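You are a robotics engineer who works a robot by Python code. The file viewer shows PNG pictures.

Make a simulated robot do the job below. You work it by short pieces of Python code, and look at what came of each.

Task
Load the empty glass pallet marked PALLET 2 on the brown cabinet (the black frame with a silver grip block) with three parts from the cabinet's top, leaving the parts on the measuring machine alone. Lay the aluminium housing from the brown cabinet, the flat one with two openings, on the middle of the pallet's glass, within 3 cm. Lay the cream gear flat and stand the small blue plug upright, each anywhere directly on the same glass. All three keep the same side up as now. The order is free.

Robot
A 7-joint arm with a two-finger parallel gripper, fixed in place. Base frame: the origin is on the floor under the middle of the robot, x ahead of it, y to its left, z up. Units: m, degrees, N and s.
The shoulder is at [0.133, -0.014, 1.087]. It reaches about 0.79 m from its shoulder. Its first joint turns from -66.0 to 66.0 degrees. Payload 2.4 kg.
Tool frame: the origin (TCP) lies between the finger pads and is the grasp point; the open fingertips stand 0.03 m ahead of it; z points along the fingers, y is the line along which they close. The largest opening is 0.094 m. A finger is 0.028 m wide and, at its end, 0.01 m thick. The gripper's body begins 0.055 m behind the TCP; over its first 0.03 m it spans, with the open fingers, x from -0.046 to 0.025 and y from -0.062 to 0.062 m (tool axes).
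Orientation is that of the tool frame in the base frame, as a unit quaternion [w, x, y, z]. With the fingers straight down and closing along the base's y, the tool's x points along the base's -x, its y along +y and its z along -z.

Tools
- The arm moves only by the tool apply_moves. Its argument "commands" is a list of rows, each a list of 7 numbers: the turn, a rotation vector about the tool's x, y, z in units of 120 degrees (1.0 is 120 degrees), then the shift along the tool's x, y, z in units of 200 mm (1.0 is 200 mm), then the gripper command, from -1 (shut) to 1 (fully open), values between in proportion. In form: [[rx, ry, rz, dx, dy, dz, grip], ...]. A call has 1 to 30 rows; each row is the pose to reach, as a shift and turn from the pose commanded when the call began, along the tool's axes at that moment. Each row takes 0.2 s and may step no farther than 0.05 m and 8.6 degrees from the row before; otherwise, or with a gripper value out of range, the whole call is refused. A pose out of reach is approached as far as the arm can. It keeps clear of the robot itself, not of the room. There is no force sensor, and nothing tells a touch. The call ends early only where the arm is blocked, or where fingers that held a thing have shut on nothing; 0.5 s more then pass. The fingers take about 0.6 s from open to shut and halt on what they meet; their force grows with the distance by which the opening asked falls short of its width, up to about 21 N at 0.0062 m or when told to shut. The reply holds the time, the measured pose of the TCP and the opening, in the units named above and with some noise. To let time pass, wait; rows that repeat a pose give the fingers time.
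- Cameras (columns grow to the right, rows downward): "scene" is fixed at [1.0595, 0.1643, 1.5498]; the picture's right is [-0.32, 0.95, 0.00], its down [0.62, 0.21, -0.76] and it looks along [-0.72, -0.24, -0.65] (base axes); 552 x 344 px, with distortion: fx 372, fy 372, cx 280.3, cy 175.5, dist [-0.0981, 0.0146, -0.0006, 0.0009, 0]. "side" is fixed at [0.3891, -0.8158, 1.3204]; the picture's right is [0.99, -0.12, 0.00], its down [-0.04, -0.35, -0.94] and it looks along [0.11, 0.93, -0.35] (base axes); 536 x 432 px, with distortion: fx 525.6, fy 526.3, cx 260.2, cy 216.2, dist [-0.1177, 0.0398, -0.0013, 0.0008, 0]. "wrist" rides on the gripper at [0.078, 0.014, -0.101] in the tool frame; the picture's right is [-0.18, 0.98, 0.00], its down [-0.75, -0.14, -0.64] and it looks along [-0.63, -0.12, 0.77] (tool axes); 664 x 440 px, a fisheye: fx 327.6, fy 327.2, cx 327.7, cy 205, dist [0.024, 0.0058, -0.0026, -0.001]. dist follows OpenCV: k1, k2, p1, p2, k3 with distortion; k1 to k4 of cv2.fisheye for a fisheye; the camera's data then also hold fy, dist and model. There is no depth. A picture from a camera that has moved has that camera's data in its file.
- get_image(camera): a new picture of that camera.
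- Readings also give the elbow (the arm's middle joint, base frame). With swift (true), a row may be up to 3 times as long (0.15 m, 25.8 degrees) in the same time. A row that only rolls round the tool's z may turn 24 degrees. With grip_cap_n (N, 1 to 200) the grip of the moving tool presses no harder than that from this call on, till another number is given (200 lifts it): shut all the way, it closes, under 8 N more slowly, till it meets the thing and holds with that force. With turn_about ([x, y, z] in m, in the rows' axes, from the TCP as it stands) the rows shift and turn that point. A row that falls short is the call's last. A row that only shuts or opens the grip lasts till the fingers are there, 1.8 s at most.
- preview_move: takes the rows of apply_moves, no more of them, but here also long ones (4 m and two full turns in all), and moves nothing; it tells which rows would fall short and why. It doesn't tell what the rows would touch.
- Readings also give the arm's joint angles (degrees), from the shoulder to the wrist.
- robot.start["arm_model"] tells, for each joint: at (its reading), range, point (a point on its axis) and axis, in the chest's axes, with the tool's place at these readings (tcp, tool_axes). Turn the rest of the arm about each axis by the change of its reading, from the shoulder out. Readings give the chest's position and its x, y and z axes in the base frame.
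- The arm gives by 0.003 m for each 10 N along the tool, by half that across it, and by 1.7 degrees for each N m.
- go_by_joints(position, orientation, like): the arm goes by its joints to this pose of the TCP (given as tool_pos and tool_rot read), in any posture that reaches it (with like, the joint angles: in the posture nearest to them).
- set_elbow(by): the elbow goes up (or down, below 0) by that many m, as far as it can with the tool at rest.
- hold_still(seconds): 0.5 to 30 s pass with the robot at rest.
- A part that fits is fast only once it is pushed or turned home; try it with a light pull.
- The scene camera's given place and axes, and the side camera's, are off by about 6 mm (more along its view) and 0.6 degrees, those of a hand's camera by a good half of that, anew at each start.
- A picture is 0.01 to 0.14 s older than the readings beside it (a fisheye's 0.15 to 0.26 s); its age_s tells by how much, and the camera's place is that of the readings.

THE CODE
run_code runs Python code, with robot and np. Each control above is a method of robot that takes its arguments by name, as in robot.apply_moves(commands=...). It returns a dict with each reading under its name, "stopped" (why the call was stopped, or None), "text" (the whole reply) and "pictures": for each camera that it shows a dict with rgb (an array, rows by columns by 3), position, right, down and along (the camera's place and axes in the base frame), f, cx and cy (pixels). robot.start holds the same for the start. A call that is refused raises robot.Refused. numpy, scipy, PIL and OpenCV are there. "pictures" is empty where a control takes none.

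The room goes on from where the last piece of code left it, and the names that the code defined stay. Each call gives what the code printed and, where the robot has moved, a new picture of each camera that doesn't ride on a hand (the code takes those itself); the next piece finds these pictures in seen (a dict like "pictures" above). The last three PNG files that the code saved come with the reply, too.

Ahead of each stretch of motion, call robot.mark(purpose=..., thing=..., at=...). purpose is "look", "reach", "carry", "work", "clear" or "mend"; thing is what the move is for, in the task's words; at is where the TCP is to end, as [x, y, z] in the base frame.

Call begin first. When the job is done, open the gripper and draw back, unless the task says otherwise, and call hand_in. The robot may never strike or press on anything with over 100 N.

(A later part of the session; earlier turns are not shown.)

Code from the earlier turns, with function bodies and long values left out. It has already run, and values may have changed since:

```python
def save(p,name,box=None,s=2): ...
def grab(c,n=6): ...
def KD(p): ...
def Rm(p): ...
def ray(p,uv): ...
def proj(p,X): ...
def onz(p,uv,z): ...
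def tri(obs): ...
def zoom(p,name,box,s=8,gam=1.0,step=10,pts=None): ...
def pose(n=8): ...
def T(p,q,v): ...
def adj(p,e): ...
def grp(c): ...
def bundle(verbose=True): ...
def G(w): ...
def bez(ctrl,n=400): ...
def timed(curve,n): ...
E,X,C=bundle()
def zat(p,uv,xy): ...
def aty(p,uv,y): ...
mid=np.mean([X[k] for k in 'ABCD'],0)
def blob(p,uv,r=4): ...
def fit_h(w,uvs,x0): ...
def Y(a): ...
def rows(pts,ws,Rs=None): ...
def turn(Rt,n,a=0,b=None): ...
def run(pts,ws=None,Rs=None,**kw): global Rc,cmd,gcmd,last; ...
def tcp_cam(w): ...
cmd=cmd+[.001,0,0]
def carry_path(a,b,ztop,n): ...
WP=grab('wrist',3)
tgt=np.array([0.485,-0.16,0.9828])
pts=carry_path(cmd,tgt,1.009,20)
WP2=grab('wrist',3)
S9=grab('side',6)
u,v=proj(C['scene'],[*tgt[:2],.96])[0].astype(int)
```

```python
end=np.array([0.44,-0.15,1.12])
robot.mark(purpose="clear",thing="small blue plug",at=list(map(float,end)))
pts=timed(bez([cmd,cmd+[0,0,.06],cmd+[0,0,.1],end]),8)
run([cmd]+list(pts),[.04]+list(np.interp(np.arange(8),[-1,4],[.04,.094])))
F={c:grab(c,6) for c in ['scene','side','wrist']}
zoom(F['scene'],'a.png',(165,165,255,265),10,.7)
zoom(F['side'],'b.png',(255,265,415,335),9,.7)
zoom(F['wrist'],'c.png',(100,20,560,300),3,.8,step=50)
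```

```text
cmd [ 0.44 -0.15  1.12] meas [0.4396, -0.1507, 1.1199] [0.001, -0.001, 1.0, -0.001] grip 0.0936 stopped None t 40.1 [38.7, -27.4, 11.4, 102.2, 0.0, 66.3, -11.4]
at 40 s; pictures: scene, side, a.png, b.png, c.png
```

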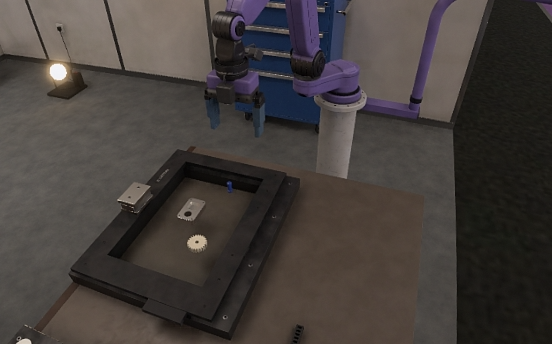

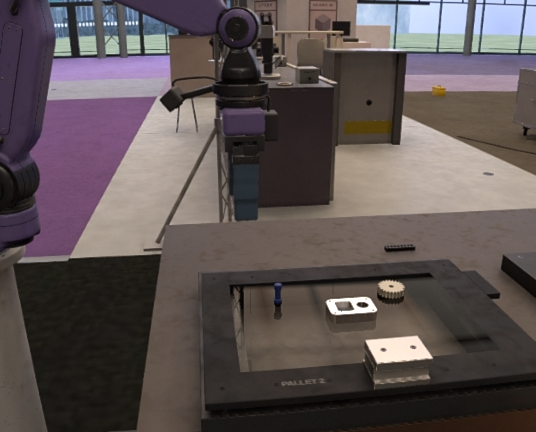

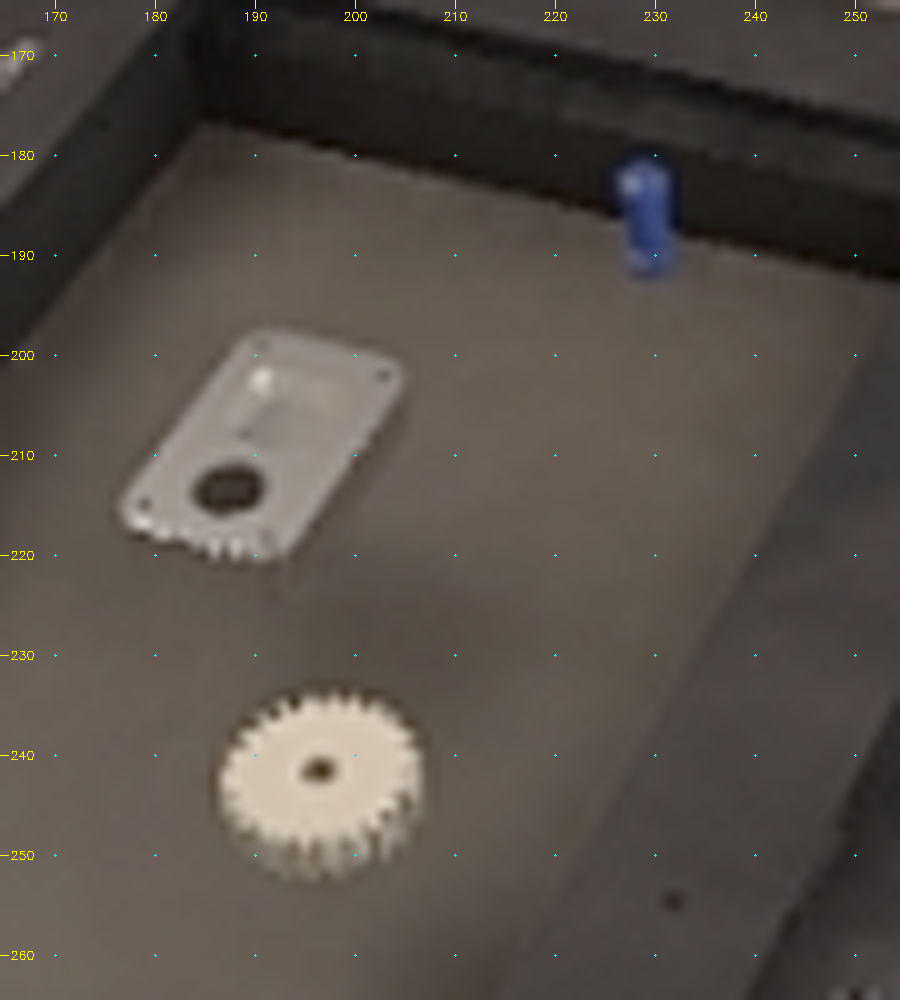

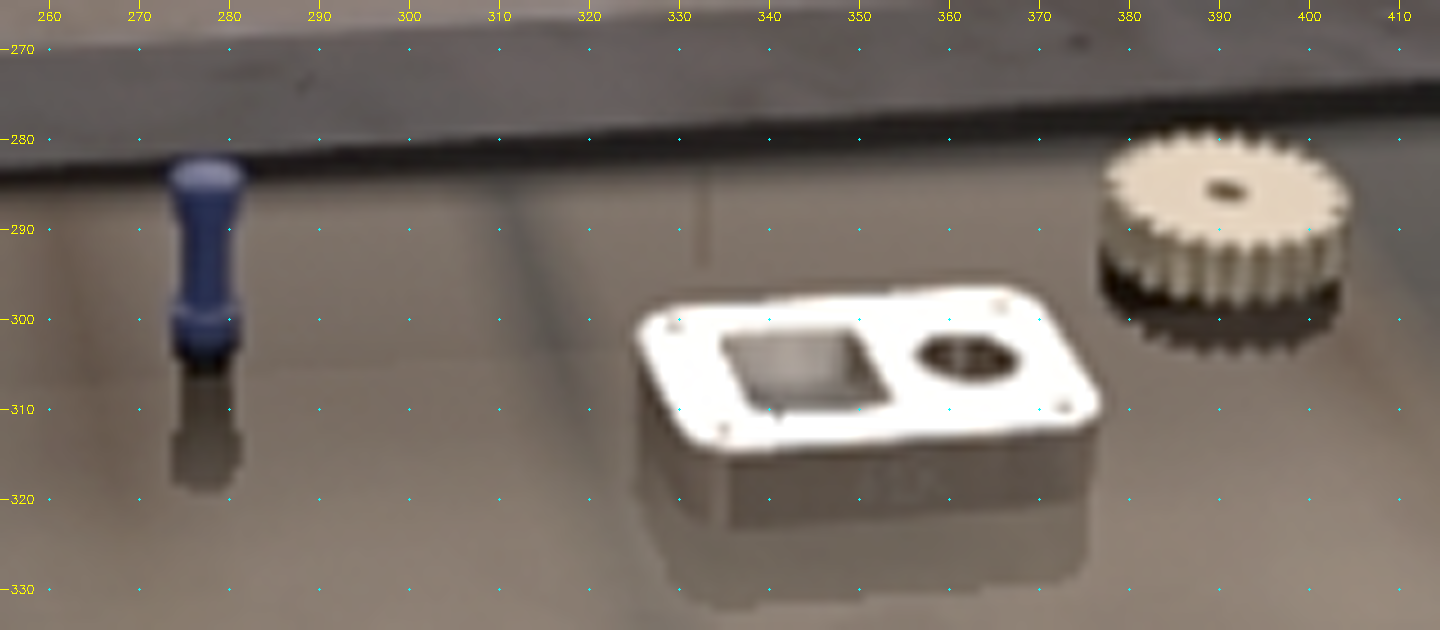

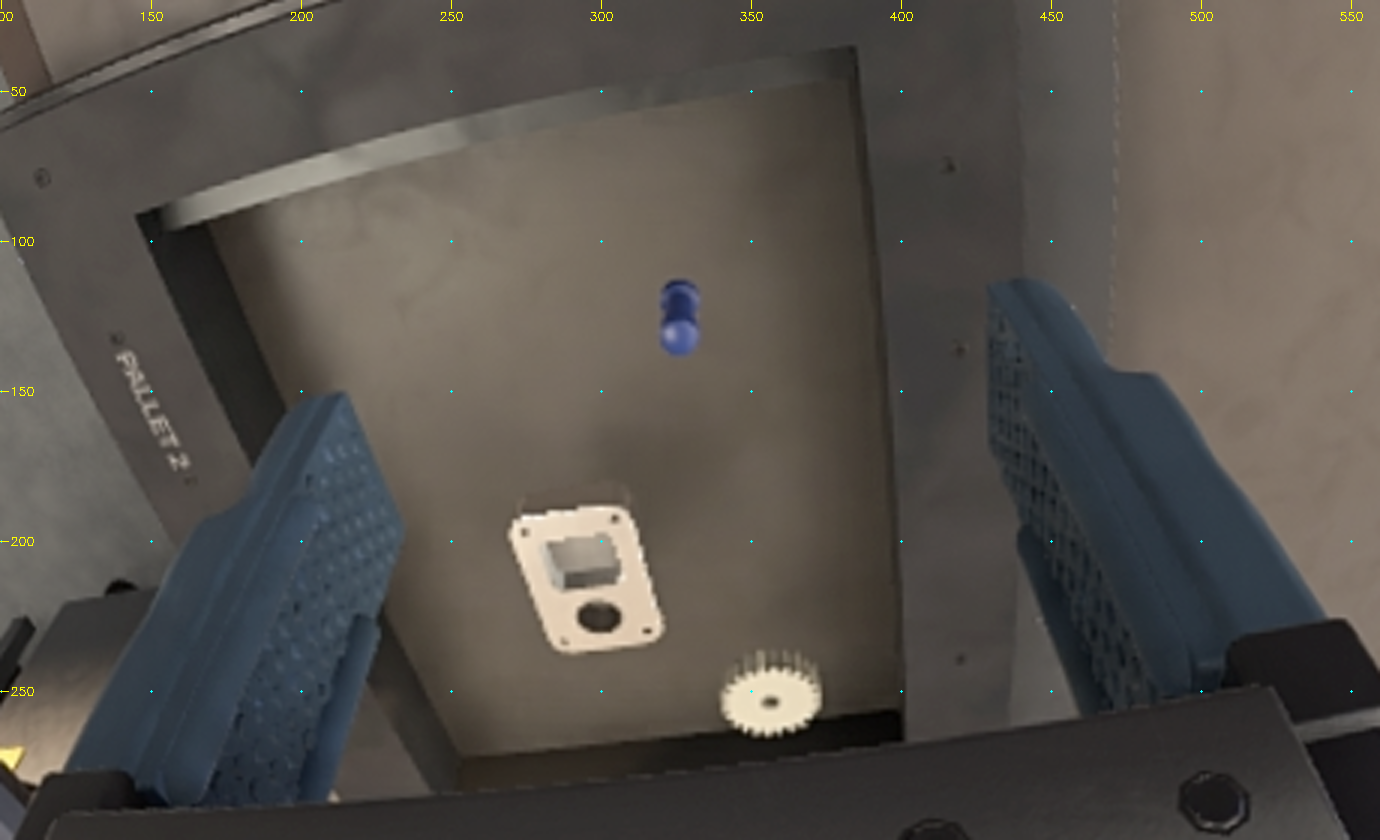

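```python
hh=np.array([tri([(C['scene'],a),(C['side'],b)])[0] for a,b in [((190.7,199),(335,312.3)),((203,202),(329.5,300.8)),((191.2,218.3),(365.6,298.5)),((179,214.7),(372.7,309.6))]])
print(hh,hh.mean(0),'off mm',1000*np.linalg.norm(hh.mean(0)[:2]-mid[:2]))
print('gear',tri([(C['scene'],(196.4,241.4)),(C['side'],(390.7,285.7))]),'plug top',tri([(C['scene'],(228.7,182.3)),(C['side'],(277.5,284))]))
```

```text
[[ 0.5547 -0.2254  0.9584]
 [ 0.5545 -0.1941  0.9585]
 [ 0.6068 -0.1949  0.9583]
 [ 0.6068 -0.2256  0.9585]] [ 0.5807 -0.21    0.9584] off mm 0.8830169959568198
gear (array([ 0.6576, -0.1558,  0.9545]), [0.2, 0.2]) plug top (array([ 0.487 , -0.1598,  0.9713]), [0.3, 0.3])
at 40 s; pictures: none, as the robot has not moved
```

Request:
hand_in()

```text
Handed in.
```

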